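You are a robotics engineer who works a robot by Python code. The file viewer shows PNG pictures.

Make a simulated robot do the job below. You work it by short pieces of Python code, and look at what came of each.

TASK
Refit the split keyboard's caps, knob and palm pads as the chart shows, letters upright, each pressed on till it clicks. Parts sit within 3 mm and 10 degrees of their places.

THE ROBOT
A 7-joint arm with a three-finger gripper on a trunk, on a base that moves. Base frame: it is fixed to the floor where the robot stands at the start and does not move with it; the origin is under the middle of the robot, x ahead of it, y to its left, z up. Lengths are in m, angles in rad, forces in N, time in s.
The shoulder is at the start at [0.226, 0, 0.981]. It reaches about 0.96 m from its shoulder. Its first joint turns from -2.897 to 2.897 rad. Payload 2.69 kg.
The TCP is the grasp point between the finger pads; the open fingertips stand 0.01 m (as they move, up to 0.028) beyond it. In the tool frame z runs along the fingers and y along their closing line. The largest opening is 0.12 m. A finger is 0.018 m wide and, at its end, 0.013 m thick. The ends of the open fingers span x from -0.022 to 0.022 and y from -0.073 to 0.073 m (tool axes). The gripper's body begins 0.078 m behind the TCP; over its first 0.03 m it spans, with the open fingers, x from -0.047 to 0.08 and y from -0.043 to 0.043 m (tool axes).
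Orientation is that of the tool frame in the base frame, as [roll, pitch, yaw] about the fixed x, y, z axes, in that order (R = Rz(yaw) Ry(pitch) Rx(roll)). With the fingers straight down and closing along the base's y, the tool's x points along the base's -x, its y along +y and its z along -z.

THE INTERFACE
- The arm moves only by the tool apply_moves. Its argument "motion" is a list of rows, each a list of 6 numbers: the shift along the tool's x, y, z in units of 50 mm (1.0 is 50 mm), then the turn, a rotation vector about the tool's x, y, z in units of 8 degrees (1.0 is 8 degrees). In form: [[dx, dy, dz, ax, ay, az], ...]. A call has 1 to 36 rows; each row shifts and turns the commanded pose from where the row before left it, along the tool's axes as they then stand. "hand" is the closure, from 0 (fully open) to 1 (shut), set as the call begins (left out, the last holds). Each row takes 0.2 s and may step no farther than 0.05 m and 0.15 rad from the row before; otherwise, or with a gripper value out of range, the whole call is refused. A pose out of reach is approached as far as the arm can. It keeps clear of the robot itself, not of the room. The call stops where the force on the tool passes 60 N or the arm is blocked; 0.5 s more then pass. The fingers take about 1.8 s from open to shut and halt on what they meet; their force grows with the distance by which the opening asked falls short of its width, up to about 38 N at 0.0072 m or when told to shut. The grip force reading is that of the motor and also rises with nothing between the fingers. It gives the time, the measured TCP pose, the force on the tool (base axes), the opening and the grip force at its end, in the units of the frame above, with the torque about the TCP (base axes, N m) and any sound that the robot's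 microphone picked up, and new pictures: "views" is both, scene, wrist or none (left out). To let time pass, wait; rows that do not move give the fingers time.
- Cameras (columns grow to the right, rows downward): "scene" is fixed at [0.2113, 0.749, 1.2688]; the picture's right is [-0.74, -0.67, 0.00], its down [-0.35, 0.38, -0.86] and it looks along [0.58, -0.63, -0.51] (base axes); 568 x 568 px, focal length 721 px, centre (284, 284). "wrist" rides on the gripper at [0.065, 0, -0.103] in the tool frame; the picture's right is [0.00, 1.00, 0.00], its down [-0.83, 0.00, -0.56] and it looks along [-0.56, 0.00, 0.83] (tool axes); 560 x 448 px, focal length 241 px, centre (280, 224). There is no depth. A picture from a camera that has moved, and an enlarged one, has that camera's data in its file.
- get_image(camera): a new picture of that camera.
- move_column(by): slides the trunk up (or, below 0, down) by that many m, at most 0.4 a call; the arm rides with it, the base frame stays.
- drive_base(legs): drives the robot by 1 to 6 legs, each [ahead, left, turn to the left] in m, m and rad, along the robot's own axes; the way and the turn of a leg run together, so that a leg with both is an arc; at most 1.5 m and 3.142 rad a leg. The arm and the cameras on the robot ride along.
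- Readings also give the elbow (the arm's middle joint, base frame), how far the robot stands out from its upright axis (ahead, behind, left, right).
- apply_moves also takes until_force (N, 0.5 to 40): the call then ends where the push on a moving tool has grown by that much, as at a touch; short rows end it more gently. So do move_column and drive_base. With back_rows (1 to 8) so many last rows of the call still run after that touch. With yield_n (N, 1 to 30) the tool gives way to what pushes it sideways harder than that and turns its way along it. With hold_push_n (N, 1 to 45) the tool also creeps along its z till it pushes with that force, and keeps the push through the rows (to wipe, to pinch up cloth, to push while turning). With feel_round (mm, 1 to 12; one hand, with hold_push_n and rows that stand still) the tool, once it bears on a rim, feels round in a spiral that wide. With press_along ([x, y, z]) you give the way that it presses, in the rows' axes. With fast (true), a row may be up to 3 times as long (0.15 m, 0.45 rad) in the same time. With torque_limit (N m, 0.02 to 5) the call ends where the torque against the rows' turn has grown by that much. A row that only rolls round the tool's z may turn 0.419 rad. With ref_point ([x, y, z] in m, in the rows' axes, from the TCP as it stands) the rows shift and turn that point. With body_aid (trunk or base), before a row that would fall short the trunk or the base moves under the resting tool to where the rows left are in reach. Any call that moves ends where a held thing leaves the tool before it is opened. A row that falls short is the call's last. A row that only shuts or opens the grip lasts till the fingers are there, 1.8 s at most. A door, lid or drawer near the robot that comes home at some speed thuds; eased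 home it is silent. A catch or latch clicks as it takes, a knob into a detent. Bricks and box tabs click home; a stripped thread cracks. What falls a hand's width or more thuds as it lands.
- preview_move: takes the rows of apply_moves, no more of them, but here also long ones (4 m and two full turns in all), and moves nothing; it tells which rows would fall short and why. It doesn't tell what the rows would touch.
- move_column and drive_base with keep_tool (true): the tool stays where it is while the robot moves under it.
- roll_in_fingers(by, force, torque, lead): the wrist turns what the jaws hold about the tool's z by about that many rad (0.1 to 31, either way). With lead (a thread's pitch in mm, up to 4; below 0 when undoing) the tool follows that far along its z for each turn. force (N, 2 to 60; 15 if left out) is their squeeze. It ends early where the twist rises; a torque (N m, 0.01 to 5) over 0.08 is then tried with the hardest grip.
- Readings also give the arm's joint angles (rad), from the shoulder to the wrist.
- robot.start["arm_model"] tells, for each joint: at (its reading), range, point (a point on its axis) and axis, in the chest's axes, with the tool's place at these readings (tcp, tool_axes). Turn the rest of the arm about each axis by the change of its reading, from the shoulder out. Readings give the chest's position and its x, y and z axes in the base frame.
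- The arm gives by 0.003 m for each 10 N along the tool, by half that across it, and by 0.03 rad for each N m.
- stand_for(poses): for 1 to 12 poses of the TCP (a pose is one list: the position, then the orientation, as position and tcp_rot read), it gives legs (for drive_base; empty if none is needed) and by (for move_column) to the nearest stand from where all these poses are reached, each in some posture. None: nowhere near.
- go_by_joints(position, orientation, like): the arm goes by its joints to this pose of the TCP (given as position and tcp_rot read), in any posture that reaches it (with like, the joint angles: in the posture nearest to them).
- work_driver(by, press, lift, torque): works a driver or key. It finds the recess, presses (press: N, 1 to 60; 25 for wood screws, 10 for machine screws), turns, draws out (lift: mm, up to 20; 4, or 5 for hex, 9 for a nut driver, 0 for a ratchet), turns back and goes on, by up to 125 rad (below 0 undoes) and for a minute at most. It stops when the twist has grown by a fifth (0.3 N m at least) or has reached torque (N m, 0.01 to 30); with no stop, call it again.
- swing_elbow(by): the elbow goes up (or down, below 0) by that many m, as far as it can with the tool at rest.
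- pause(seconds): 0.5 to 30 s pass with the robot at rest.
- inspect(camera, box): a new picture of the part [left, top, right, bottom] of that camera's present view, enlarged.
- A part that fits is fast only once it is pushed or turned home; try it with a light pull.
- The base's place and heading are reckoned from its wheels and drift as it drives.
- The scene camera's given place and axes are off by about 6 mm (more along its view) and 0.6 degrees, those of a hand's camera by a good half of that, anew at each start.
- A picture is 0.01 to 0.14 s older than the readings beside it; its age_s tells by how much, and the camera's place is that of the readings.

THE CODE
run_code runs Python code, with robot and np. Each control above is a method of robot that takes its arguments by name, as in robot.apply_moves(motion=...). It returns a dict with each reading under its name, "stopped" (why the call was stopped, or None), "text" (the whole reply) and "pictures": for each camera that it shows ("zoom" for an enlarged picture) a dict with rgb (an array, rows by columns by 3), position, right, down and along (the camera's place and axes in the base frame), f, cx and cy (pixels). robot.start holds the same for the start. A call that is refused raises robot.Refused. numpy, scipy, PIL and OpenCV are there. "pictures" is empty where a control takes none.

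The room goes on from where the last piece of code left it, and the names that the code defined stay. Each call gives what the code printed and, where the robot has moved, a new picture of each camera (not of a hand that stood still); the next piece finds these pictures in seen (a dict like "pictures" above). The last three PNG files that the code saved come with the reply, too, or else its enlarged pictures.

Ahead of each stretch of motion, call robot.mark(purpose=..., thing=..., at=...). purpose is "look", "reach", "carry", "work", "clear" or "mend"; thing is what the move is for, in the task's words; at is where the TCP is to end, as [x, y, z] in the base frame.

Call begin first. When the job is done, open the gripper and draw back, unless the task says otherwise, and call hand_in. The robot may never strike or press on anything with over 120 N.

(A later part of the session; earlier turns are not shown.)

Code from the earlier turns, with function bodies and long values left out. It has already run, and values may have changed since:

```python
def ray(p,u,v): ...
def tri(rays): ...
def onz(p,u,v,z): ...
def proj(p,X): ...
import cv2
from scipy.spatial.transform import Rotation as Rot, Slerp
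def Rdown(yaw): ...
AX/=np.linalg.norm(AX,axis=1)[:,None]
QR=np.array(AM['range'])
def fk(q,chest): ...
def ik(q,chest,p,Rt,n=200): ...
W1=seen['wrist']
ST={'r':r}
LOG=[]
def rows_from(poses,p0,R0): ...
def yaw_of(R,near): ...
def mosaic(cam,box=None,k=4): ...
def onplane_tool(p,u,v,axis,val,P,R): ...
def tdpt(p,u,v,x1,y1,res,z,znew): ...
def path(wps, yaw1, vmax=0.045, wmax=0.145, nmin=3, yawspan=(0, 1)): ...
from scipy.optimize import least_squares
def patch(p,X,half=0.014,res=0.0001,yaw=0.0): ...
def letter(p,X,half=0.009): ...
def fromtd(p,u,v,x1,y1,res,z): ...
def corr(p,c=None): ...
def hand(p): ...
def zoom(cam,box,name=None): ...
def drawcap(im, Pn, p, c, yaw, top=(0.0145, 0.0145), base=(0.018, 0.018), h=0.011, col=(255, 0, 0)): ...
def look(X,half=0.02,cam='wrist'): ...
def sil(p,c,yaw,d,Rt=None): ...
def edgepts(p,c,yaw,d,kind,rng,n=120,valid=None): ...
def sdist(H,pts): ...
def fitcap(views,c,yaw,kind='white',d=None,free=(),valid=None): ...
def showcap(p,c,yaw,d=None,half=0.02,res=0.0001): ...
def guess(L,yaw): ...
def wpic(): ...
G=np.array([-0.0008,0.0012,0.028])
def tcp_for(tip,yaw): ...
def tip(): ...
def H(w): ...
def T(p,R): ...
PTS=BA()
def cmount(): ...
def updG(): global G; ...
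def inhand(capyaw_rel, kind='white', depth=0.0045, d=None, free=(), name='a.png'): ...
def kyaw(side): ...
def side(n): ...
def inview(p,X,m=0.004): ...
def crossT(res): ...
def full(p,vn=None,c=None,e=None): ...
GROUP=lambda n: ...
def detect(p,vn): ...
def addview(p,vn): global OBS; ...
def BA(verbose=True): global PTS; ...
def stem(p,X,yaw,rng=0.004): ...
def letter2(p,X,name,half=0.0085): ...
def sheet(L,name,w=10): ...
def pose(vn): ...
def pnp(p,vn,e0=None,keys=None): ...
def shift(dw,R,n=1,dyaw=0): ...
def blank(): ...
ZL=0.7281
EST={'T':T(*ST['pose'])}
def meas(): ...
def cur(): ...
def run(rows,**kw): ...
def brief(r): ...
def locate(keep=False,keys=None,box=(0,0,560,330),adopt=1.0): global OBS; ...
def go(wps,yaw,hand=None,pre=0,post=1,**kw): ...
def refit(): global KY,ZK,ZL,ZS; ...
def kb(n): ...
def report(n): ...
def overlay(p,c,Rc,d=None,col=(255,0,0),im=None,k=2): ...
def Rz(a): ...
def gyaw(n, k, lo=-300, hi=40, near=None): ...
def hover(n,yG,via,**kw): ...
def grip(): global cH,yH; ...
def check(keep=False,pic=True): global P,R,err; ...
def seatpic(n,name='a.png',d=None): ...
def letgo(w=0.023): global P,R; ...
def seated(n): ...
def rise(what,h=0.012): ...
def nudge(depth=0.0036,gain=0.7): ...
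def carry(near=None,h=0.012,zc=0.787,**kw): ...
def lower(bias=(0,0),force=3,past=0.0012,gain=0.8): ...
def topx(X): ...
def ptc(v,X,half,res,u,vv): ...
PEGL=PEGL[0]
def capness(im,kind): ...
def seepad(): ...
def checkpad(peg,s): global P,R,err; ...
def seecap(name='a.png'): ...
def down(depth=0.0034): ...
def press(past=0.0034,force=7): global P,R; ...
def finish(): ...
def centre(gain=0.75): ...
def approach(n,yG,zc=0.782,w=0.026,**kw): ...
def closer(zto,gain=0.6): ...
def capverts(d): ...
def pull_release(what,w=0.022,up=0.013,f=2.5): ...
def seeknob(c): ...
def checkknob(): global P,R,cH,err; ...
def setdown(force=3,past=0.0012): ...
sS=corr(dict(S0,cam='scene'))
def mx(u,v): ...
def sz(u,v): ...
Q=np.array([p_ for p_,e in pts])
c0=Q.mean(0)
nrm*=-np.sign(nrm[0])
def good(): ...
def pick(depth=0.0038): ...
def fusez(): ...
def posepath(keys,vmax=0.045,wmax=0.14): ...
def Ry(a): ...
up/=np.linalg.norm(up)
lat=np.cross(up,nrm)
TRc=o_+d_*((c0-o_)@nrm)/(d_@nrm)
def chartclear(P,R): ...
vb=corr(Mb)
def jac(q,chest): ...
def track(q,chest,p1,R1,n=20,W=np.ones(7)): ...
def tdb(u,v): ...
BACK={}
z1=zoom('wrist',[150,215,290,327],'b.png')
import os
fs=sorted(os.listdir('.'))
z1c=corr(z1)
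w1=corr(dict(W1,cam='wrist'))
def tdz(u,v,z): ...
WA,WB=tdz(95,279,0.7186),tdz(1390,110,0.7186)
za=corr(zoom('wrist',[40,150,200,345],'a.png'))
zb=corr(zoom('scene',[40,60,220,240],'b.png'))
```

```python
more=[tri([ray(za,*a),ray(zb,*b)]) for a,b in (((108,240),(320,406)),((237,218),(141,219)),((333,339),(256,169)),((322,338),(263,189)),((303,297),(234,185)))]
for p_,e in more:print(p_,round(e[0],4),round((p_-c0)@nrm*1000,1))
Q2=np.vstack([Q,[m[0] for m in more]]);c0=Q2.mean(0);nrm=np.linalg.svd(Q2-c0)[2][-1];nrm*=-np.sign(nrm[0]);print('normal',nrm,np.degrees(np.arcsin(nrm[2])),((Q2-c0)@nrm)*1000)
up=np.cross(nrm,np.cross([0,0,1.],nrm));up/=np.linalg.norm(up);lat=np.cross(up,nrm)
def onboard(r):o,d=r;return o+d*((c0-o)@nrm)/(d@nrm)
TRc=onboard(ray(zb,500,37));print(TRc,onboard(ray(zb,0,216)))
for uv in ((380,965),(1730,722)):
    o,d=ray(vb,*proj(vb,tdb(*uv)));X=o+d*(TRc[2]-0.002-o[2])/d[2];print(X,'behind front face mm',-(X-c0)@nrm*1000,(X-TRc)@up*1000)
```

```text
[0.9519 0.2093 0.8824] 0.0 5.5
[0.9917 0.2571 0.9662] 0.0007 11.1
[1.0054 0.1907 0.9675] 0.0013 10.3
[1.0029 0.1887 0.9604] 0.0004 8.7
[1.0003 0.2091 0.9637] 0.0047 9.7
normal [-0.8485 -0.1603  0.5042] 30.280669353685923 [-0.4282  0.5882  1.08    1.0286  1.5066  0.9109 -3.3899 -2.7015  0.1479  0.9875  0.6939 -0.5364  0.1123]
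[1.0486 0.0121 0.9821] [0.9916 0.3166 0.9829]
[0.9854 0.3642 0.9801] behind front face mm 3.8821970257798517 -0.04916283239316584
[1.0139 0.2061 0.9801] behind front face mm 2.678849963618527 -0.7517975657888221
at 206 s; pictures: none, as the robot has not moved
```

```python
TRc[2]=0.9825
BL_=0.306;BW_=0.423
wn=np.cross(WB-WA,[0,0,1.]);wn/=np.linalg.norm(wn);wn*=-np.sign(wn[0])   # wall normal, toward the robot
def d_board(X):
    D=X-TRc;a=D@lat;b=D@up;c=D@nrm
    return np.sqrt(np.maximum(np.maximum(a,-BW_-a),0)**2+np.maximum(np.maximum(b,-BL_-b),0)**2+np.maximum(np.maximum(c,-0.004-c),0)**2)
hn=np.array([nrm[0],nrm[1],0]);hn/=np.linalg.norm(hn)
RIBS=[np.array([1.0171,0.3536,0.7215]),np.array([1.0646,0.0978,0.7215])]
def d_ribs(X):
    out=[]
    for f in RIBS:
        D=X-f;e=np.array([0.272,0.962]);s=np.stack([D@hn,D[:,2]],-1)   # rib's rear edge leans toward the board
        behind=-(s[:,0]*e[1]-s[:,1]*e[0]);front=(X-TRc)@nrm
        out.append(np.sqrt(np.maximum(np.abs(D@lat)-0.003,0)**2+np.maximum(np.maximum(behind,front),0)**2))
    return np.minimum(*out)
def d_wall(X):return (X-WA)@wn
WOODH=[0.785]
def d_wood(X):
    ye=-0.015+(X[:,0]-1.047)*0.117
    a=np.sqrt(np.maximum(X[:,1]-ye,0)**2+np.maximum(X[:,2]-0.783,0)**2+np.maximum(0.60-X[:,0],0)**2)
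    b=np.sqrt(np.maximum(X[:,1]-ye+0.003,0)**2+np.maximum(X[:,2]-0.83,0)**2+np.maximum(1.11-X[:,0],0)**2)
    return np.minimum(a,b)
def boxpts(x,y,z,n=(3,3,4)):
    return np.array([[a,b,c] for a in np.linspace(*x,n[0]) for b in np.linspace(*y,n[1]) for c in np.linspace(*z,n[2])])
def handpts(w):
    body=boxpts((-0.027,0.027),(-0.037,0.037),(-0.137,-0.084));side=boxpts((-0.044,-0.03),(-0.018,0.018),(-0.135,-0.09),(2,2,4))
    cam=np.array([[x,y,z] for x,z in ((0.0755,-0.1023),(0.0843,-0.1133),(0.084,-0.13),(0.066,-0.135),(0.055,-0.11),(0.06,-0.155),(0.045,-0.16)) for y in(-0.015,0.015)])
    f=np.vstack([boxpts((-0.02,0.02),(w/2,w/2+0.011),(-0.01,0.026),(2,2,3)),boxpts((-0.007,0.007),(-w/2-0.011,-w/2),(-0.01,0.026),(2,2,3)),
                 boxpts((-0.022,0.022),(w/2,w/2+0.02),(-0.075,-0.018),(2,2,4)),boxpts((-0.009,0.009),(-w/2-0.02,-w/2),(-0.075,-0.018),(2,2,4))])
    return np.vstack([body,side,cam,f]),np.r_[np.full(len(body),0.006),np.full(len(side),0.003),np.full(len(cam),0.004),np.full(len(f),0.002)],['body']*len(body)+['side']*len(side)+['cam']*len(cam)+['finger']*len(f)
HP={w:handpts(w) for w in (0.026,0.036,0.053)}
def fkb(q,base):
    # base: x, y, heading, chest z
    Rb=Rz(base[2]);o=np.array([base[0],base[1],0]);p,R,pts,axs=fk(q,np.array([0.1255,0,base[3]]))
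    return o+Rb@p,Rb@R,o+pts@Rb.T,axs@Rb.T
def clear(q,base,w=0.026,detail=False):
    p,R,pts,axs=fkb(q,base);hp,hr,hl=HP[w];W=pts[5];t=np.linspace(0,1,14)[:,None]
    parts=[(p+hp@R.T,hr,hl),(W+t*(pts[4]-W),0.037,'forearm'),(pts[4]+t[::3]*(pts[3]-pts[4]),0.047,'forearm2'),(pts[3][None],0.065,'elbow'),
           (W+np.array([[-0.012],[0],[0.012]])*axs[5],0.039,'wrist'),(W+t[::2]*0.1*R[:,2],0.037,'flange')]
    X=np.vstack([a for a,_,_ in parts]);rr=np.concatenate([np.broadcast_to(b,len(a)) for a,b,_ in parts]);lb=sum([c if isinstance(c,list) else [c]*len(a) for a,_,c in parts],[])
    D=np.array([d_board(X),d_ribs(X),d_wall(X),d_wood(X)])-rr
    if detail:return {nm:(round(D[i].min()*1000,1),lb[D[i].argmin()]) for i,nm in enumerate(('board','rib','wall','wood'))}
    return D.min()
def swivel_set(base,p,R,q7hint=None):
    # walk the self-motion from the present kind of posture, elbow going up
    Rb=Rz(base[2]);pl=Rb.T@(p-np.array([base[0],base[1],0]));Rl=Rb.T@R;chs=np.array([0.1255,0,base[3]])
    q=np.array([0.7,1.7,-1.6,1.6,-1.45,1.5,-1.8 if q7hint is None else q7hint]);q,_=ik(q,chs,pl,Rl)
    if np.linalg.norm(fk(q,chs)[0]-pl)>1e-3:return []
    out=[]
    for i in range(80):
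        if (q[:6]<QR[:6,0]+0.02).any() or (q[:6]>QR[:6,1]-0.02).any():
            if out:break
        else:out.append(q.copy())
        pc,Rc,Jm,pts=jac(q,chs);nv=np.linalg.svd(Jm)[2][-1]
        if fk(q+1e-3*nv,chs)[2][3][2]<pts[3][2]:nv=-nv
        q,_=ik(q+0.04*nv,chs,pl,Rl,5)
    return out
GY={'B':-84.3,'SPACE':-88.8,'G':-69.1,'J':-130.9,'C':-62.3,'L':-51.7,'pad':-49.5}
def target(n,tilt=0,yaw=None,h=0):
    R=Rdown(np.radians(GY[n] if yaw is None else yaw));ax=R[:,0]*np.sign(R[:,1]@-hn)
    R=Rot.from_rotvec(ax*np.radians(tilt)).as_matrix()@R
    return BACK[n][0]+[0,0,h-(0.009 if n=='pad' else 0.004)]-R@G,R
print(target('G',5)[1][:,2])
for base in ([0.26,0.15,0,1.037],[0.32,0.15,0,1.037],[0.32,0.0,0,1.037],[0.36,0.2,0,1.037]):
    print(base)
    for n in GY:
        p,R=target(n);qs=swivel_set(base,p,R,-1.8-np.radians(GY[n]))
        if not qs:print(' ',n,'unreachable');continue
        w=0.053 if n=='pad' else 0.036 if n=='SPACE' else 0.026
        print(' ',n,clear(qs[-1],base,w,True),qs[-1].round(2),'elbow z %.3f'%fkb(qs[-1],base)[2][3][2])
```

```text
[-0.0814 -0.0311 -0.9962]
[0.26, 0.15, 0, 1.037]
  B {'board': (np.float64(19.1), 'forearm'), 'rib': (np.float64(44.8), 'body'), 'wall': (np.float64(88.4), 'wrist'), 'wood': (np.float64(272.9), 'side')} [ 0.1   2.06 -2.54  1.33 -0.66  0.94 -1.02] elbow z 1.182
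  SPACE {'board': (np.float64(28.0), 'forearm'), 'rib': (np.float64(45.2), 'forearm'), 'wall': (np.float64(52.3), 'body'), 'wood': (np.float64(163.9), 'side')} [ 0.24  1.98 -2.53  1.16 -0.67  1.02 -1.16] elbow z 1.155
  G {'board': (np.float64(13.0), 'forearm'), 'rib': (np.float64(39.4), 'forearm'), 'wall': (np.float64(87.2), 'body'), 'wood': (np.float64(152.6), 'side')} [ 0.3   2.07 -2.54  1.36 -0.67  0.93 -1.47] elbow z 1.185
  J {'board': (np.float64(26.4), 'forearm'), 'rib': (np.float64(84.5), 'forearm'), 'wall': (np.float64(34.3), 'cam'), 'wood': (np.float64(217.7), 'body')} [ 0.16  2.02 -2.54  1.23 -0.66  0.98 -0.32] elbow z 1.167
  C {'board': (np.float64(16.3), 'forearm'), 'rib': (np.float64(34.0), 'forearm'), 'wall': (np.float64(50.7), 'body'), 'wood': (np.float64(18.7), 'side')} [ 0.43  1.93 -2.53  1.02 -0.66  1.08 -1.89] elbow z 1.136
  L {'board': (np.float64(12.5), 'forearm'), 'rib': (np.float64(26.2), 'forearm'), 'wall': (np.float64(3.3), 'body'), 'wood': (np.float64(3.2), 'body')} [ 0.31  1.73 -2.54  0.56 -0.63  1.28 -2.23] elbow z 1.067
  pad {'board': (np.float64(25.0), 'forearm'), 'rib': (np.float64(19.3), 'forearm'), 'wall': (np.float64(17.1), 'finger'), 'wood': (np.float64(86.2), 'body')} [ 0.29  1.88 -2.52  0.91 -0.66  1.13 -2.03] elbow z 1.118
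[0.32, 0.15, 0, 1.037]
  B {'board': (np.float64(26.2), 'forearm'), 'rib': (np.float64(44.8), 'body'), 'wall': (np.float64(86.6), 'wrist'), 'wood': (np.float64(272.9), 'side')} [ 0.2   2.14 -2.44  1.6  -0.8   0.85 -0.84] elbow z 1.209
  SPACE {'board': (np.float64(40.5), 'forearm'), 'rib': (np.float64(47.1), 'forearm'), 'wall': (np.float64(52.3), 'body'), 'wood': (np.float64(163.9), 'side')} [ 0.3   2.12 -2.54  1.47 -0.69  0.87 -1.06] elbow z 1.201
  G {'board': (np.float64(17.4), 'forearm'), 'rib': (np.float64(34.8), 'forearm'), 'wall': (np.float64(87.2), 'body'), 'wood': (np.float64(152.6), 'side')} [ 0.44  2.14 -2.41  1.63 -0.84  0.85 -1.29] elbow z 1.210
  J {'board': (np.float64(37.3), 'forearm'), 'rib': (np.float64(78.6), 'forearm'), 'wall': (np.float64(34.3), 'cam'), 'wood': (np.float64(217.7), 'body')} [ 0.22  2.14 -2.52  1.53 -0.71  0.85 -0.2 ] elbow z 1.208
  C {'board': (np.float64(28.2), 'forearm'), 'rib': (np.float64(44.9), 'forearm'), 'wall': (np.float64(50.7), 'body'), 'wood': (np.float64(18.7), 'side')} [ 0.53  2.08 -2.53  1.37 -0.68  0.92 -1.8 ] elbow z 1.186
  L {'board': (np.float64(41.1), 'forearm'), 'rib': (np.float64(55.6), 'forearm'), 'wall': (np.float64(3.3), 'body'), 'wood': (np.float64(3.2), 'body')} [ 0.46  1.96 -2.54  1.09 -0.65  1.05 -2.09] elbow z 1.146
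  pad {'board': (np.float64(44.4), 'forearm'), 'rib': (np.float64(27.9), 'forearm'), 'wall': (np.float64(17.1), 'finger'), 'wood': (np.float64(86.2), 'body')} [ 0.39  2.04 -2.53  1.29 -0.68  0.95 -1.92] elbow z 1.173
[0.32, 0.0, 0, 1.037]
  B {'board': (np.float64(23.3), 'forearm'), 'rib': (np.float64(44.8), 'body'), 'wall': (np.float64(85.9), 'wrist'), 'wood': (np.float64(272.9), 'side')} [-0.17  2.06 -2.55  1.32 -0.66  0.94 -0.76] elbow z 1.181
  SPACE {'board': (np.float64(38.4), 'forearm'), 'rib': (np.float64(27.1), 'forearm'), 'wall': (np.float64(52.2), 'wrist'), 'wood': (np.float64(163.9), 'side')} [ 0.02  2.05 -2.52  1.31 -0.68  0.95 -0.86] elbow z 1.177
  G {'board': (np.float64(18.7), 'forearm'), 'rib': (np.float64(25.5), 'forearm'), 'wall': (np.float64(87.2), 'body'), 'wood': (np.float64(152.6), 'side')} [ 0.07  2.13 -2.53  1.5  -0.7   0.86 -1.15] elbow z 1.205
  J {'board': (np.float64(33.5), 'forearm'), 'rib': (np.float64(54.1), 'forearm'), 'wall': (np.float64(34.3), 'cam'), 'wood': (np.float64(217.7), 'body')} [-0.07  2.05 -2.53  1.3  -0.68  0.95 -0.03] elbow z 1.176
  C {'board': (np.float64(30.5), 'forearm'), 'rib': (np.float64(59.1), 'body'), 'wall': (np.float64(50.7), 'body'), 'wood': (np.float64(18.7), 'side')} [ 0.28  2.09 -2.53  1.39 -0.68  0.91 -1.54] elbow z 1.189
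  L {'board': (np.float64(46.1), 'forearm'), 'rib': (np.float64(87.8), 'forearm'), 'wall': (np.float64(3.3), 'body'), 'wood': (np.float64(3.2), 'body')} [ 0.25  1.98 -2.53  1.13 -0.66  1.03 -1.84] elbow z 1.153
  pad {'board': (np.float64(44.3), 'forearm'), 'rib': (np.float64(40.2), 'forearm'), 'wall': (np.float64(17.1), 'finger'), 'wood': (np.float64(86.2), 'body')} [ 0.12  2.01 -2.54  1.22 -0.66  0.98 -1.71] elbow z 1.164
[0.36, 0.2, 0, 1.037]
  B {'board': (np.float64(28.1), 'forearm'), 'rib': (np.float64(44.8), 'body'), 'wall': (np.float64(85.6), 'wrist'), 'wood': (np.float64(272.9), 'side')} [ 0.43  2.14 -2.27  1.8  -1.02  0.86 -0.73] elbow z 1.212
  SPACE {'board': (np.float64(42.8), 'forearm'), 'rib': (np.float64(40.0), 'forearm'), 'wall': (np.float64(52.3), 'body'), 'wood': (np.float64(163.9), 'side')} [ 0.52  2.14 -2.39  1.65 -0.87  0.86 -0.99] elbow z 1.209
  G {'board': (np.float64(17.7), 'forearm'), 'rib': (np.float64(32.0), 'forearm'), 'wall': (np.float64(87.2), 'body'), 'wood': (np.float64(152.6), 'side')} [ 0.67  2.14 -2.28  1.79 -1.01  0.86 -1.23] elbow z 1.211
  J {'board': (np.float64(39.0), 'forearm'), 'rib': (np.float64(64.3), 'forearm'), 'wall': (np.float64(34.3), 'cam'), 'wood': (np.float64(217.7), 'body')} [ 0.47  2.14 -2.33  1.72 -0.94  0.86 -0.08] elbow z 1.211
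  C {'board': (np.float64(32.5), 'forearm'), 'rib': (np.float64(46.2), 'forearm'), 'wall': (np.float64(50.7), 'body'), 'wood': (np.float64(18.7), 'side')} [ 0.66  2.13 -2.53  1.5  -0.7   0.86 -1.85] elbow z 1.205
  L {'board': (np.float64(49.6), 'forearm'), 'rib': (np.float64(56.6), 'forearm'), 'wall': (np.float64(3.3), 'body'), 'wood': (np.float64(3.2), 'body')} [ 0.6   2.03 -2.53  1.26 -0.67  0.97 -2.12] elbow z 1.170
  pad {'board': (np.float64(52.2), 'forearm'), 'rib': (np.float64(35.9), 'forearm'), 'wall': (np.float64(17.1), 'finger'), 'wood': (np.float64(86.2), 'body')} [ 0.51  2.12 -2.54  1.47 -0.69  0.87 -1.96] elbow z 1.200
at 206 s; pictures: none, as the robot has not moved
```

```python
HP[0.08]=handpts(0.08)
GY={'G':-159.1,'J':-130.9,'SPACE':-88.8,'pad':-49.5,'B':-84.3,'C':-62.3,'L':-51.7}
PY={'G':-92.5,'J':-72.3,'SPACE':-2.5,'pad':-2.5,'B':-182.5,'C':-182.5,'L':-162.3}
WW={'pad':0.08,'SPACE':0.036}
TL={'L':4,'pad':2}
def target(n,tilt=0,yaw=None,h=0):
    # tilt > 0 leans the wrist away from the wall, about the tool's x
    R=Rdown(np.radians(GY[n] if yaw is None else yaw))
    Rt=Rot.from_rotvec(R[:,0]*np.radians(tilt)).as_matrix()@R
    if tilt and (Rt[:,2]@wn)*tilt>0:Rt=Rot.from_rotvec(-R[:,0]*np.radians(tilt)).as_matrix()@R
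    return BACK[n][0]+[0,0,h-(0.009 if n=='pad' else 0.004)]-Rt@G,Rt
def swivel_set(base,p,R,yaw):
    Rb=Rz(base[2]);pl=Rb.T@(p-np.array([base[0],base[1],0]));Rl=Rb.T@R;chs=np.array([0.1255,0,base[3]])
    az=np.arctan2(pl[1],pl[0]-0.2255)
    q=np.array([0.8-az,1.7,-1.6,1.7,-1.45,1.5,-2.0+az-np.radians(yaw)+base[2]]);q,_=ik(q,chs,pl,Rl)
    if np.linalg.norm(fk(q,chs)[0]-pl)>1e-3:return []
    out=[]
    for i in range(80):
        if (q[:6]<QR[:6,0]+0.02).any() or (q[:6]>QR[:6,1]-0.02).any():
            if out:break
        else:out.append(q.copy())
        pc,Rc,Jm,pts=jac(q,chs);nv=np.linalg.svd(Jm)[2][-1]
        if fk(q+1e-3*nv,chs)[2][3][2]<pts[3][2]:nv=-nv
        q,_=ik(q+0.04*nv,chs,pl,Rl,5)
    return out
def fm(d):return ' '.join('%s %.0f(%s)'%(k,v[0],v[1]) for k,v in d.items())
for base in ([0.29,0.03,0,1.035],[0.28,-0.02,0,1.035],[0.30,0.08,0,1.035]):
    print(base)
    for n in GY:
        p,R=target(n,TL.get(n,0));qs=swivel_set(base,p,R,GY[n])
        X=PEGL if n=='pad' else PTS['st'+n];yy=np.radians(PY[n]);qk=swivel_set(base,tcp_for([X[0],X[1],0.75],yy),Rdown(yy),PY[n])
        print(' %-5s'%n,fm(clear(qs[-1],base,WW.get(n,0.026),True)) if qs else 'unreachable',qs[-1].round(2) if qs else '','| keys',qk[-1].round(2) if qk else 'unreachable')
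```

```text
[0.29, 0.03, 0, 1.035]
 G     board 16(forearm) rib 29(forearm) wall 46(cam) wood 156(body) [ 0.11  2.1  -2.53  1.41 -0.69  0.91  0.33] | keys [ 0.22  2.13 -1.89  2.43 -1.39  0.95  0.53]
 J     board 29(forearm) rib 63(forearm) wall 34(cam) wood 218(body) [-0.04  2.02 -2.54  1.22 -0.65  0.99 -0.13] | keys unreachable
 SPACE board 33(forearm) rib 32(forearm) wall 52(body) wood 164(side) [ 0.05  2.01 -2.54  1.2  -0.65  1.   -0.96] | keys [ 0.19  2.13 -1.86  2.54 -1.45  0.96 -0.87]
 pad   board 33(forearm) rib 30(forearm) wall 7(finger) wood 84(side) [ 0.17  1.97 -2.52  1.12 -0.66  1.   -1.8 ] | keys [-0.07  2.13 -1.89  2.42 -1.39  0.96 -0.76]
 B     board 20(forearm) rib 45(body) wall 87(wrist) wood 273(side) [-0.12  2.03 -2.53  1.25 -0.66  0.98 -0.84] | keys [ 0.19  2.14 -1.89  2.46 -1.4   0.95  2.17]
 C     board 25(forearm) rib 56(forearm) wall 51(body) wood 19(side) [ 0.3   2.03 -2.54  1.24 -0.66  0.98 -1.64] | keys [ 0.07  2.14 -1.92  2.35 -1.35  0.94  2.14]
 L     board 33(forearm) rib 77(forearm) wall 10(body) wood 0(body) [ 0.28  1.94 -2.54  1.04 -0.61  1.   -1.95] | keys unreachable
[0.28, -0.02, 0, 1.035]
 G     board 13(forearm) rib 24(forearm) wall 46(cam) wood 156(body) [ 0.01  2.04 -2.53  1.28 -0.67  0.96  0.36] | keys [ 0.07  2.13 -1.94  2.28 -1.32  0.96  0.5 ]
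 J     board 23(forearm) rib 56(forearm) wall 34(cam) wood 218(body) [-0.14  1.94 -2.53  1.04 -0.66  1.08 -0.11] | keys [ 0.41  2.14 -1.89  2.47 -1.41  0.95  0.03]
 SPACE board 27(forearm) rib 24(forearm) wall 52(body) wood 164(side) [-0.05  1.94 -2.52  1.05 -0.66  1.07 -0.93] | keys [ 0.05  2.13 -1.9   2.4  -1.38  0.96 -0.9 ]
 pad   board 28(forearm) rib 30(forearm) wall 7(finger) wood 84(side) [ 0.06  1.91 -2.52  1.   -0.66  1.06 -1.76] | keys [-0.18  2.12 -1.94  2.27 -1.32  0.96 -0.83]
 B     board 15(forearm) rib 45(body) wall 86(wrist) wood 273(side) [-0.22  1.95 -2.52  1.06 -0.66  1.07 -0.83] | keys [ 0.04  2.13 -1.93  2.31 -1.33  0.95  2.14]
 C     board 22(forearm) rib 59(body) wall 51(body) wood 19(side) [ 0.2   1.99 -2.53  1.16 -0.66  1.02 -1.59] | keys [-0.07  2.13 -1.97  2.2  -1.28  0.95  2.09]
 L     board 30(forearm) rib 82(forearm) wall 10(body) wood 0(body) [ 0.19  1.91 -2.54  0.96 -0.62  1.04 -1.89] | keys [ 0.56  2.12 -1.86  2.51 -1.43  0.97  1.51]
[0.3, 0.08, 0, 1.035]
 G     board 17(forearm) rib 34(forearm) wall 46(cam) wood 156(body) [ 0.22  2.14 -2.53  1.51 -0.69  0.86  0.28] | keys unreachable
 J     board 33(forearm) rib 70(forearm) wall 34(cam) wood 218(body) [ 0.07  2.08 -2.54  1.35 -0.67  0.93 -0.16] | keys unreachable
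 SPACE board 36(forearm) rib 39(forearm) wall 52(body) wood 164(side) [ 0.15  2.06 -2.54  1.32 -0.66  0.94 -1.  ] | keys unreachable
 pad   board 36(forearm) rib 28(forearm) wall 7(finger) wood 84(side) [ 0.26  2.01 -2.53  1.21 -0.66  0.96 -1.85] | keys unreachable
 B     board 23(forearm) rib 45(body) wall 87(wrist) wood 273(side) [-0.01  2.1  -2.53  1.41 -0.69  0.91 -0.86] | keys unreachable
 C     board 26(forearm) rib 51(forearm) wall 51(body) wood 19(side) [ 0.4   2.05 -2.53  1.3  -0.68  0.96 -1.7 ] | keys [ 0.22  2.14 -1.88  2.49 -1.42  0.94  2.18]
 L     board 34(forearm) rib 71(forearm) wall 10(body) wood 0(body) [ 0.38  1.96 -2.53  1.1  -0.62  0.98 -2.01] | keys unreachable
at 206 s; pictures: none, as the robot has not moved
```

```python
import inspect as _i, types
names=[k for k,v in globals().items() if isinstance(v,types.FunctionType)]
print(names)
r=robot.get_image(camera='scene'); print(r['text'])
from PIL import Image
Image.fromarray(r['pictures']['scene']['rgb']).resize((1136,1136),Image.LANCZOS).save('s_now.png')
r=robot.get_image(camera='wrist')
Image.fromarray(r['pictures']['wrist']['rgb']).resize((1120,896),Image.LANCZOS).save('w_now.png')
```

```text
['insp', 'ray', 'tri', 'onz', 'proj', 'topdown', 'Rdown', 'rpy', 'Rof', 'fk', 'ik', 'cur', 'rows_from', 'yaw_of', 'brief', 'run', 'line', 'mosaic', 'redblobs', 'onplane_tool', 'tdpt', 'path', 'least_squares', 'patch', 'letter', 'fromtd', 'corr', 'BA', 'hand', 'zoom', 'drawcap', 'look', 'capverts', 'capness', 'sil', 'edgepts', 'sdist', 'fitcap', 'showcap', 'guess', 'wpic', 'tcp_for', 'tip', 'H', 'go', 'T', 'cmount', 'updG', 'inhand', 'kyaw', 'side', 'inview', 'crossT', 'stem', 'letter2', 'full', 'GROUP', 'detect', 'addview', 'sheet', 'pose', 'pnp', 'locate', 'shift', 'blank', 'meas', 'refit', 'kb', 'report',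 'overlay', 'Rz', 'gyaw', 'hover', 'seecap', 'down', 'grip', 'carry', 'check', 'lower', 'seatpic', 'letgo', 'press', 'seated', 'rise', 'approach', 'nudge', 'topx', 'ptc', '_capverts', '_capness', 'seepad', 'checkpad', 'finish', 'centre', 'pick', 'pull_release', 'closer', '__cv', 'seeknob', 'checkknob', 'setdown', 'mx', 'sz', 'good', 'fusez', 'posepath', 'Ry', 'chartclear', 'jac', 'track', 'tdb', 'tdz', 'onboard', 'd_board', 'd_ribs', 'd_wall', 'd_wood', 'boxpts', 'handpts', 'fkb', 'clear', 'swivel_set', 'target', 'fm']
taken
at 206 s; pictures: s_now.png, w_now.png
```

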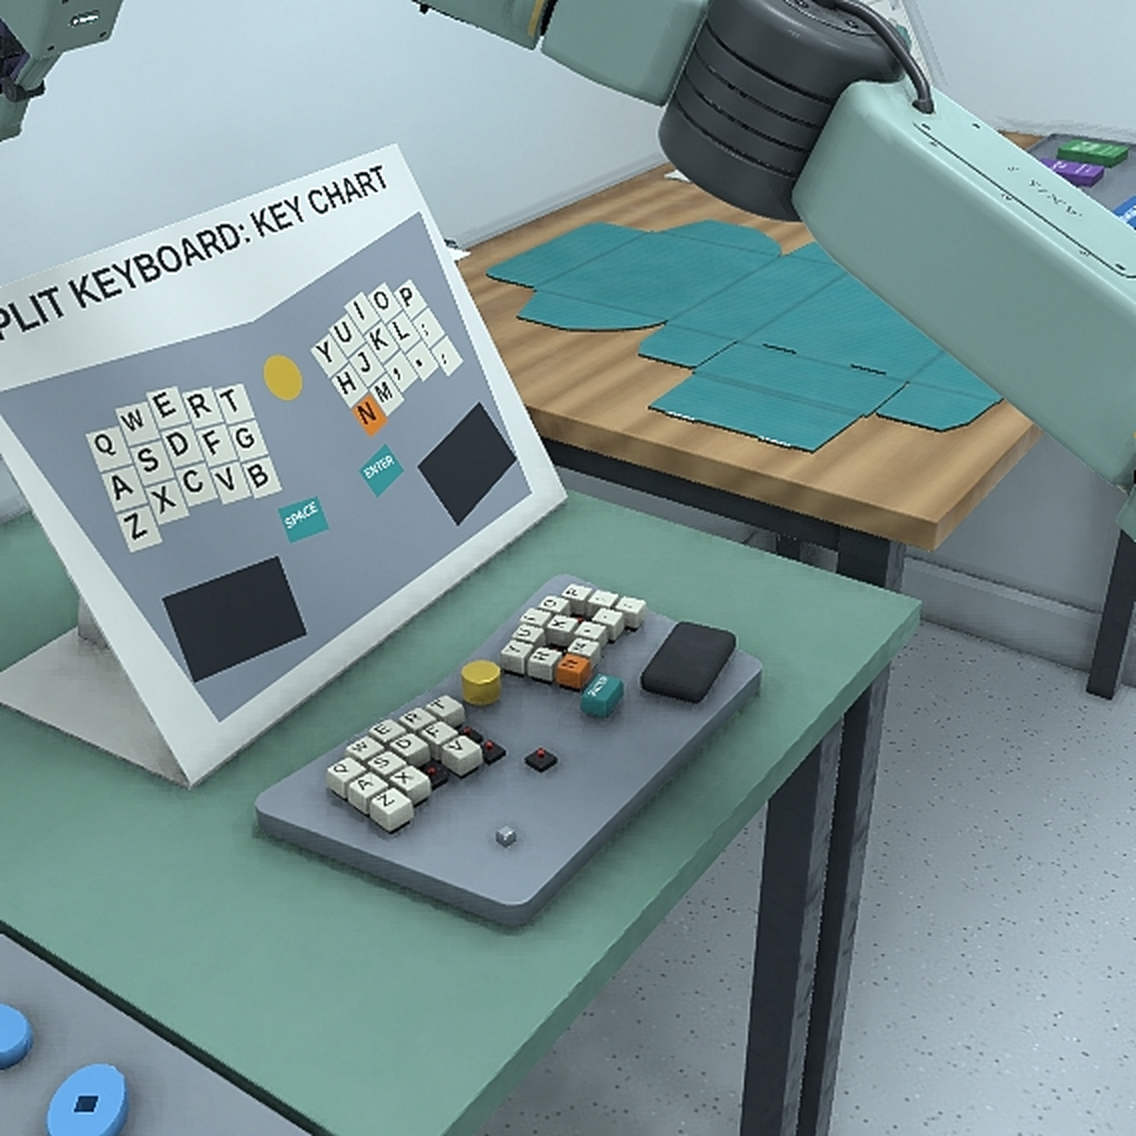

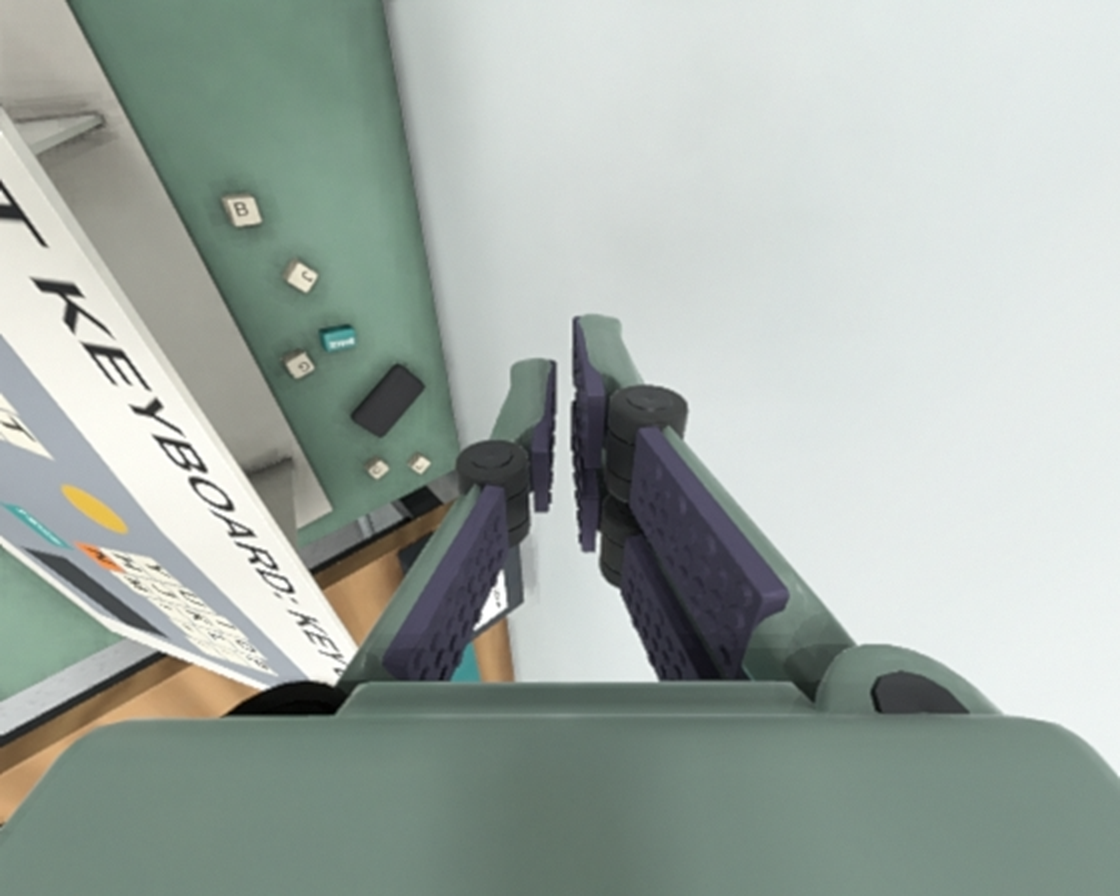

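```python
print(ST['r']['text']);print(QR);print(AX)
qn=np.array(ST['r']['joint angles']);b0=[0.052,0.211,0,0.984]
p0_,R0_=fkb(qn,b0)[:2];print(p0_,fkb(qn,b0)[2])
def trackb(q,ba,bb,p,R,n=30):
    q=np.array(q);out=[]
    for s in np.arange(1,n+1)/n:
        b=np.array(ba)+(np.array(bb)-np.array(ba))*s;Rb=Rz(b[2])
        q=track(q,np.array([0.1255,0,b[3]]),Rb.T@(p-[b[0],b[1],0]),Rb.T@R,n=2);out.append((q.copy(),b))
    return out
o=trackb(qn,b0,[0.2,-0.03,0,0.984],p0_,R0_);o+=trackb(o[-1][0],o[-1][1],[0.28,-0.02,0,0.984],p0_,R0_,12);o+=trackb(o[-1][0],o[-1][1],[0.28,-0.02,0,1.035],p0_,R0_,6)
for q,b in o[::4]+o[-1:]:print(b,q,fkb(q,b)[2][3],fm(clear(q,b,0.026,True)))
print(vb['rgb'].shape,vb['position'],vb['f'])
print(GY,PY,WW,TL)
```

```text
time: 205.8
position: [1.0622, 0.3106, 1.0682]
tcp_rot: [2.417, 0.065, 1.635]
contact_force: [0.7, 0.7, -0.3]
ft_torque: [0.01, 0.03, 0.0]
grip_width: 0.0041
grip_force: 0.0
joint angles: [0.265, 1.897, -1.351, 0.815, -1.874, 1.34, -1.089]
elbow: [0.6148, 0.1519, 1.1087]
joints allow a turn about the tool's z of: [4.189, -1.92]
trunk travel left (down, up): [-0.56, 0.053]
robot x, y, heading: [0.0521, 0.2109, -0.001]
stands out: [1.042, 0.306, 0.306, 0.306]
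chest position: [0.1769, 0.209, 0.9842]
chest axes: [[1.0, -0.0025, 0.0001], [0.0025, 1.0, 0.0001], [-0.0001, -0.0001, 1.0]]
[[-2.8623  2.8623]
 [-1.1519  2.1642]
 [-2.5656  2.5656]
 [ 0.0349  2.5656]
 [-2.8623  2.8623]
 [-2.0071  2.0071]
 [-3.002   3.002 ]]
[[ 0.      0.     -1.    ]
 [-0.9976  0.0686  0.    ]
 [-0.068  -0.9884  0.1357]
 [-0.5133  0.1513  0.8447]
 [ 0.704   0.6372  0.3137]
 [-0.671   0.7414  0.    ]
 [ 0.      0.     -1.    ]]
[1.0636 0.3154 1.0671] [[0.2775 0.211  1.084 ]
 [0.2775 0.211  0.984 ]
 [0.3763 0.1842 1.0187]
 [0.6133 0.1556 1.1066]
 [0.7202 0.1868 1.1525]
 [0.9072 0.3162 1.2431]
 [0.9537 0.316  1.1908]]
[0.0569 0.203  0.     0.984 ] [ 0.267   1.8988 -1.3526  0.8436 -1.8769  1.348  -1.0624] [0.6179 0.1469 1.1072] board 82(finger) rib 62(body) wall 104(finger) wood 322(elbow)
[0.0767 0.1708 0.     0.984 ] [ 0.2637  1.9075 -1.3591  0.9388 -1.8873  1.3794 -0.9653] [0.6368 0.1162 1.1099] board 82(finger) rib 62(body) wall 104(finger) wood 308(elbow)
[0.0964 0.1387 0.     0.984 ] [ 0.2459  1.9177 -1.366   1.0101 -1.8964  1.4104 -0.8796] [0.6563 0.0904 1.1131] board 82(finger) rib 62(body) wall 104(finger) wood 298(elbow)
[0.1161 0.1066 0.     0.984 ] [ 0.2164  1.9285 -1.3739  1.0628 -1.9043  1.4412 -0.8027] [0.676  0.0685 1.1165] board 82(finger) rib 62(body) wall 104(finger) wood 292(elbow)
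[0.1359 0.0744 0.     0.984 ] [ 0.1768  1.9394 -1.3831  1.0994 -1.9114  1.4717 -0.7334] [0.6957 0.0499 1.1198] board 82(finger) rib 62(body) wall 104(finger) wood 288(elbow)
[0.1556 0.0423 0.     0.984 ] [ 0.128   1.9498 -1.3939  1.1215 -1.9179  1.5016 -0.671 ] [0.715  0.0343 1.123 ] board 82(finger) rib 62(body) wall 104(finger) wood 286(elbow)
[0.1753 0.0102 0.     0.984 ] [ 0.0708  1.9595 -1.4066  1.1298 -1.9243  1.5307 -0.6153] [0.7334 0.0215 1.1258] board 82(finger) rib 62(body) wall 104(finger) wood 286(elbow)
[ 0.1951 -0.022   0.      0.984 ] [ 0.0056  1.968  -1.4211  1.1245 -1.9309  1.5584 -0.5664] [0.7507 0.0111 1.1281] board 82(finger) rib 62(body) wall 104(finger) wood 285(elbow)
[ 0.22   -0.0275  0.      0.984 ] [ 0.0265  1.9783 -1.4076  1.2163 -1.9206  1.5937 -0.5001] [ 0.7746 -0.0014  1.1319] board 82(finger) rib 62(body) wall 104(finger) wood 287(elbow)
[ 0.2467 -0.0242  0.      0.984 ] [ 0.0698  1.989  -1.3834  1.33   -1.903   1.6304 -0.4318] [ 0.8001 -0.0123  1.1362] board 82(finger) rib 62(body) wall 104(finger) wood 290(elbow)
[ 0.2733 -0.0208  0.      0.984 ] [ 0.1056  1.9993 -1.3581  1.4321 -1.8837  1.6661 -0.3675] [ 0.825  -0.0207  1.1404] board 82(finger) rib 62(body) wall 104(finger) wood 293(elbow)
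[ 0.28   -0.02    0.      1.0095] [ 0.1277  1.9704 -1.3736  1.5062 -1.9005  1.656  -0.313 ] [ 0.8362 -0.0276  1.1559] board 82(finger) rib 62(body) wall 104(finger) wood 308(elbow)
[ 0.28  -0.02   0.     1.035] [ 0.139   1.9393 -1.3985  1.5504 -1.925   1.6368 -0.2761] [ 0.8408 -0.0318  1.1703] board 82(finger) rib 62(body) wall 104(finger) wood 322(elbow)
(2688, 3360, 3) [0.9886 0.3759 1.1401] 1447.8000000000002
{'G': -159.1, 'J': -130.9, 'SPACE': -88.8, 'pad': -49.5, 'B': -84.3, 'C': -62.3, 'L': -51.7} {'G': -92.5, 'J': -72.3, 'SPACE': -2.5, 'pad': -2.5, 'B': -182.5, 'C': -182.5, 'L': -162.3} {'pad': 0.08, 'SPACE': 0.036} {'L': 4, 'pad': 2}
at 206 s; pictures: none, as the robot has not moved
```

```python
vB0=mosaic('wrist',[0,0,300,300],k=4)
robot.mark(purpose="reach",thing="J cap",at=list(target('J')[0]))
r=robot.drive_base(legs=[[0.148,-0.235,0.0]],keep_tool=True);ST['r']=r;print(r['text'])
```

```text
time: 211.9
position: [1.0627, 0.2949, 1.0671]
tcp_rot: [2.415, 0.066, 1.624]
contact_force: [0.4, 0.0, -0.8]
ft_torque: [0.0, 0.0, -0.01]
grip_width: 0.0041
grip_force: 0.0
joint angles: [0.009, 1.97, -1.421, 1.141, -1.929, 1.564, -0.553]
elbow: [0.7497, -0.0075, 1.1274]
trunk travel left (down, up): [-0.561, 0.052]
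robot x, y, heading: [0.1927, -0.0289, -0.019]
stands out: [0.894, 0.306, 0.427, 0.306]
chest position: [0.3199, -0.0324, 0.9829]
chest axes: [[0.9999, -0.0151, -0.0001], [0.0151, 0.9999, 0.0], [0.0001, 0.0, 1.0]]
at 212 s; pictures: scene, wrist, 2627_zoom.png, 2628_zoom.png, 2629_zoom.png
```

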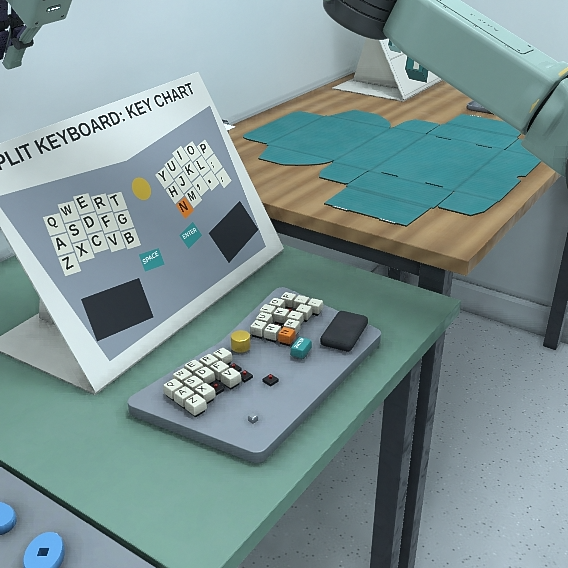

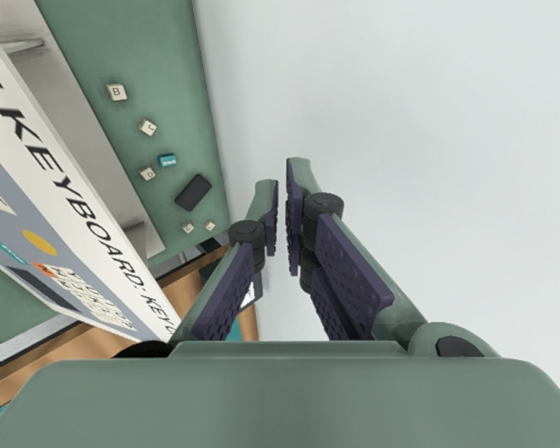

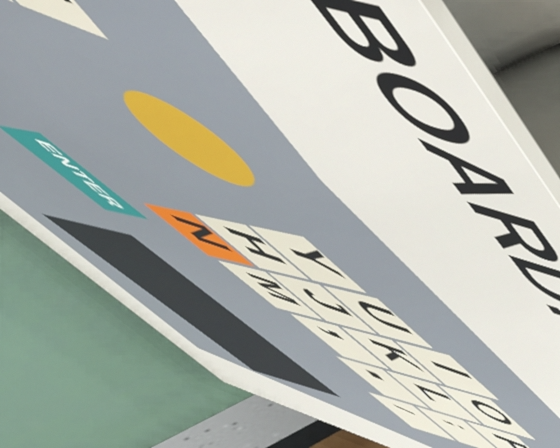

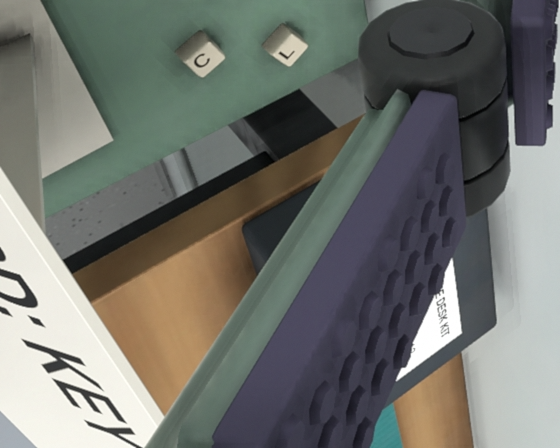

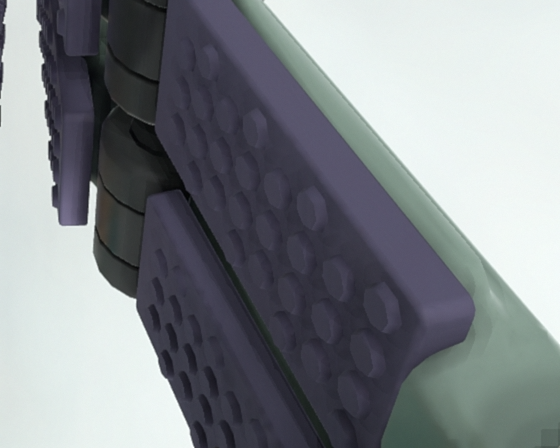

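```python
DR=dict(M=np.eye(4))
def fixp(p):
    if p.get('cam')!='wrist':return p
    M=DR['M'];q=dict(p);q['position']=M[:3,:3]@np.array(p['position'])+M[:3,3]
    for k in('right','down','along'):q[k]=M[:3,:3]@np.array(p[k])
    return q
v0=corr(vB0)
def feats(va,vb_):
    ga=cv2.cvtColor(va['rgb'],cv2.COLOR_RGB2GRAY);gb=cv2.cvtColor(vb_['rgb'],cv2.COLOR_RGB2GRAY)
    s=cv2.SIFT_create(contrastThreshold=0.03);ka,da=s.detectAndCompute(ga,None);kb_,db=s.detectAndCompute(gb,None)
    m=[a for a,b in cv2.BFMatcher().knnMatch(da,db,k=2) if a.distance<0.6*b.distance]
    return np.array([ka[a.queryIdx].pt for a in m])+0.5,np.array([kb_[a.trainIdx].pt for a in m])+0.5
def model3d(v,ua):
    X=[];I=[]
    for i,u in enumerate(ua):
        Pz=onz(v,*u,ZL)
        if min(np.linalg.norm(Pz-BACK[n][0]) for n in BACK if n!='pad')<0.0075:X.append(Pz);I.append(i);continue
        d=Pz-v['position'];t=((TRc-v['position'])@nrm)/(d@nrm);Q=v['position']+t*d
        if t>0 and -BW_<(Q-TRc)@lat<0 and -BL_<(Q-TRc)@up<-0.003 and u[0]<700:X.append(Q);I.append(i)
    return np.array(X),np.array(I)
def driftfit():
    v1=mosaic('wrist',[0,0,300,300],k=4);ua,ub=feats(v0,v1);X,I=model3d(v0,ua)
    c1=corr(v1)
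    s=least_squares(lambda e:(proj(full(v1,None,None,e),X)-ub[I]).ravel(),np.zeros(6),x_scale=0.001,loss='soft_l1')
    print(len(I),'on caps',(X[:,2]<0.731).sum(),'med px',np.median(np.abs(s.fun)),'e',s.x*1000)
    return v1,s.x
v1,e1=driftfit()
P1,R1=hand(v1);th=e1[5];M=T(np.zeros(3),Rz(th));M[:3,3]=(P1+e1[:3]-Rz(th)@P1)*[1,1,0]
b=ST['r']['robot x, y, heading'];print('true base',M@[b[0],b[1],0,1],b[2]+th,'hand moved',(P1+e1[:3]-hand(vB0)[0])*1000)
Image.fromarray(v1['rgb'][:1330,:1400]).save('a.png')
```

```text
258 on caps 51 med px 0.2174434537451475 e [-0.0921  1.8532  0.4347  0.735   0.1946  2.7875]
true base [ 0.1935 -0.0295  0.      1.    ] -0.016212534664809257 hand moved [  0.6057 -15.1362  -0.6772]
at 212 s; pictures: a.png
```

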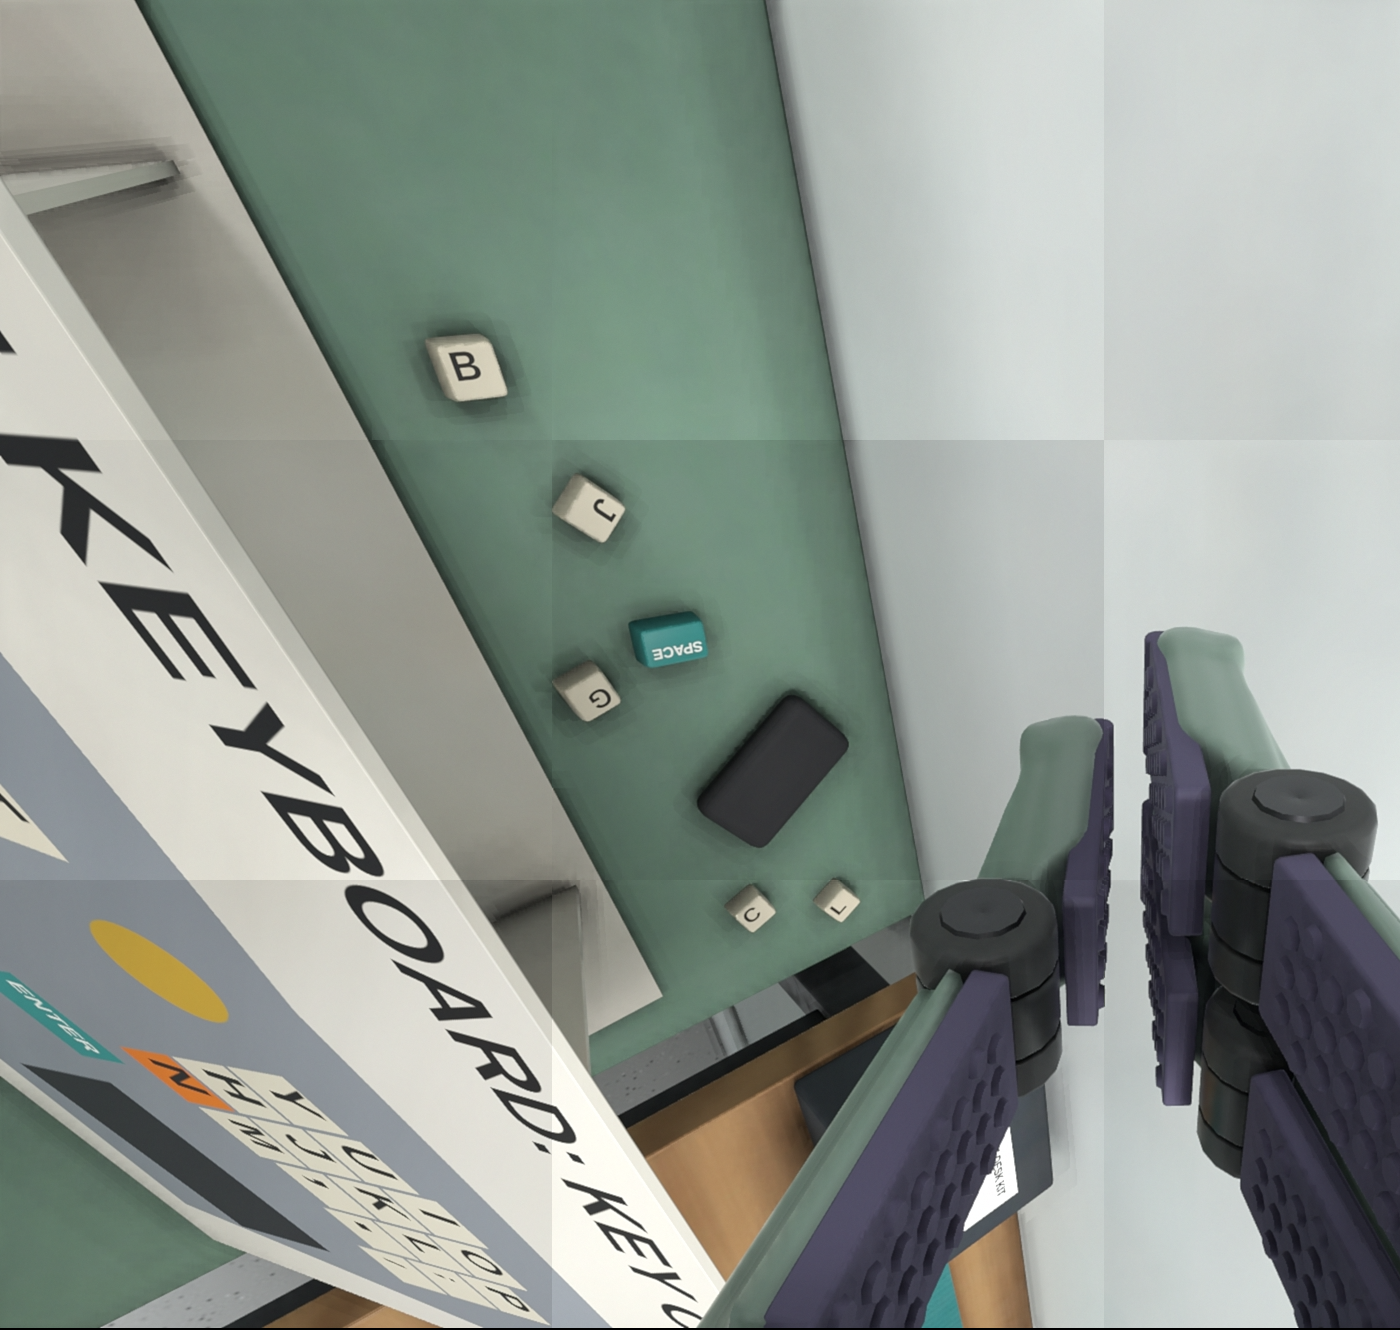

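```python
def basenow(r=None):
    r=r or ST['r'];c=np.array(r['chest position']);a=np.array(r['chest axes']);M=DR['M']
    c=M[:3,:3]@c+M[:3,3];x=M[:3,:3]@a[0];h=np.arctan2(x[1],x[0]);return np.array([c[0]-0.1255*np.cos(h),c[1]-0.1255*np.sin(h),h,c[2]])
print(basenow(),fkb(ST['r']['joint angles'],basenow())[0],ST['r']['position'])
EST['T']=T(*meas())
def longrows(keys):
    p0,R0=cur();return rows_from(keys,p0,R0)
for stand in ([0.28,-0.02,1.035],[0.28,0.0,1.035]):
  b=basenow();dl=np.array([stand[0]-b[0],stand[1]-b[1],stand[2]-b[3]])
  for n in ('J','L','G','B','C','SPACE'):
    y=np.radians(PY[n]);pt=tcp_for(PTS['st'+n]+[0,0,0.004],y)-dl
    ks=[(np.array([0.95,0.2,1.08])-dl,Rdown(np.radians((PY[n]-90)/2))),(pt+[0.03,0,0.15],Rdown(y)),(pt,Rdown(y))]
    print(stand,n,robot.preview_move(motion=longrows(ks))['text'][:400])
```

```text
[ 0.1944 -0.0305 -0.0151  0.9829] [1.0637 0.295  1.0655] [1.0627, 0.2949, 1.0671]
[0.28, -0.02, 1.035] J every row is in reach
[0.28, -0.02, 1.035] L every row is in reach
[0.28, -0.02, 1.035] G every row is in reach
[0.28, -0.02, 1.035] B every row is in reach
[0.28, -0.02, 1.035] C every row is in reach
[0.28, -0.02, 1.035] SPACE every row is in reach
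[0.28, 0.0, 1.035] J every row is in reach
[0.28, 0.0, 1.035] L every row is in reach
[0.28, 0.0, 1.035] G every row is in reach
[0.28, 0.0, 1.035] B every row is in reach
[0.28, 0.0, 1.035] C every row is in reach
[0.28, 0.0, 1.035] SPACE every row is in reach
at 212 s; pictures: scene, wrist
```

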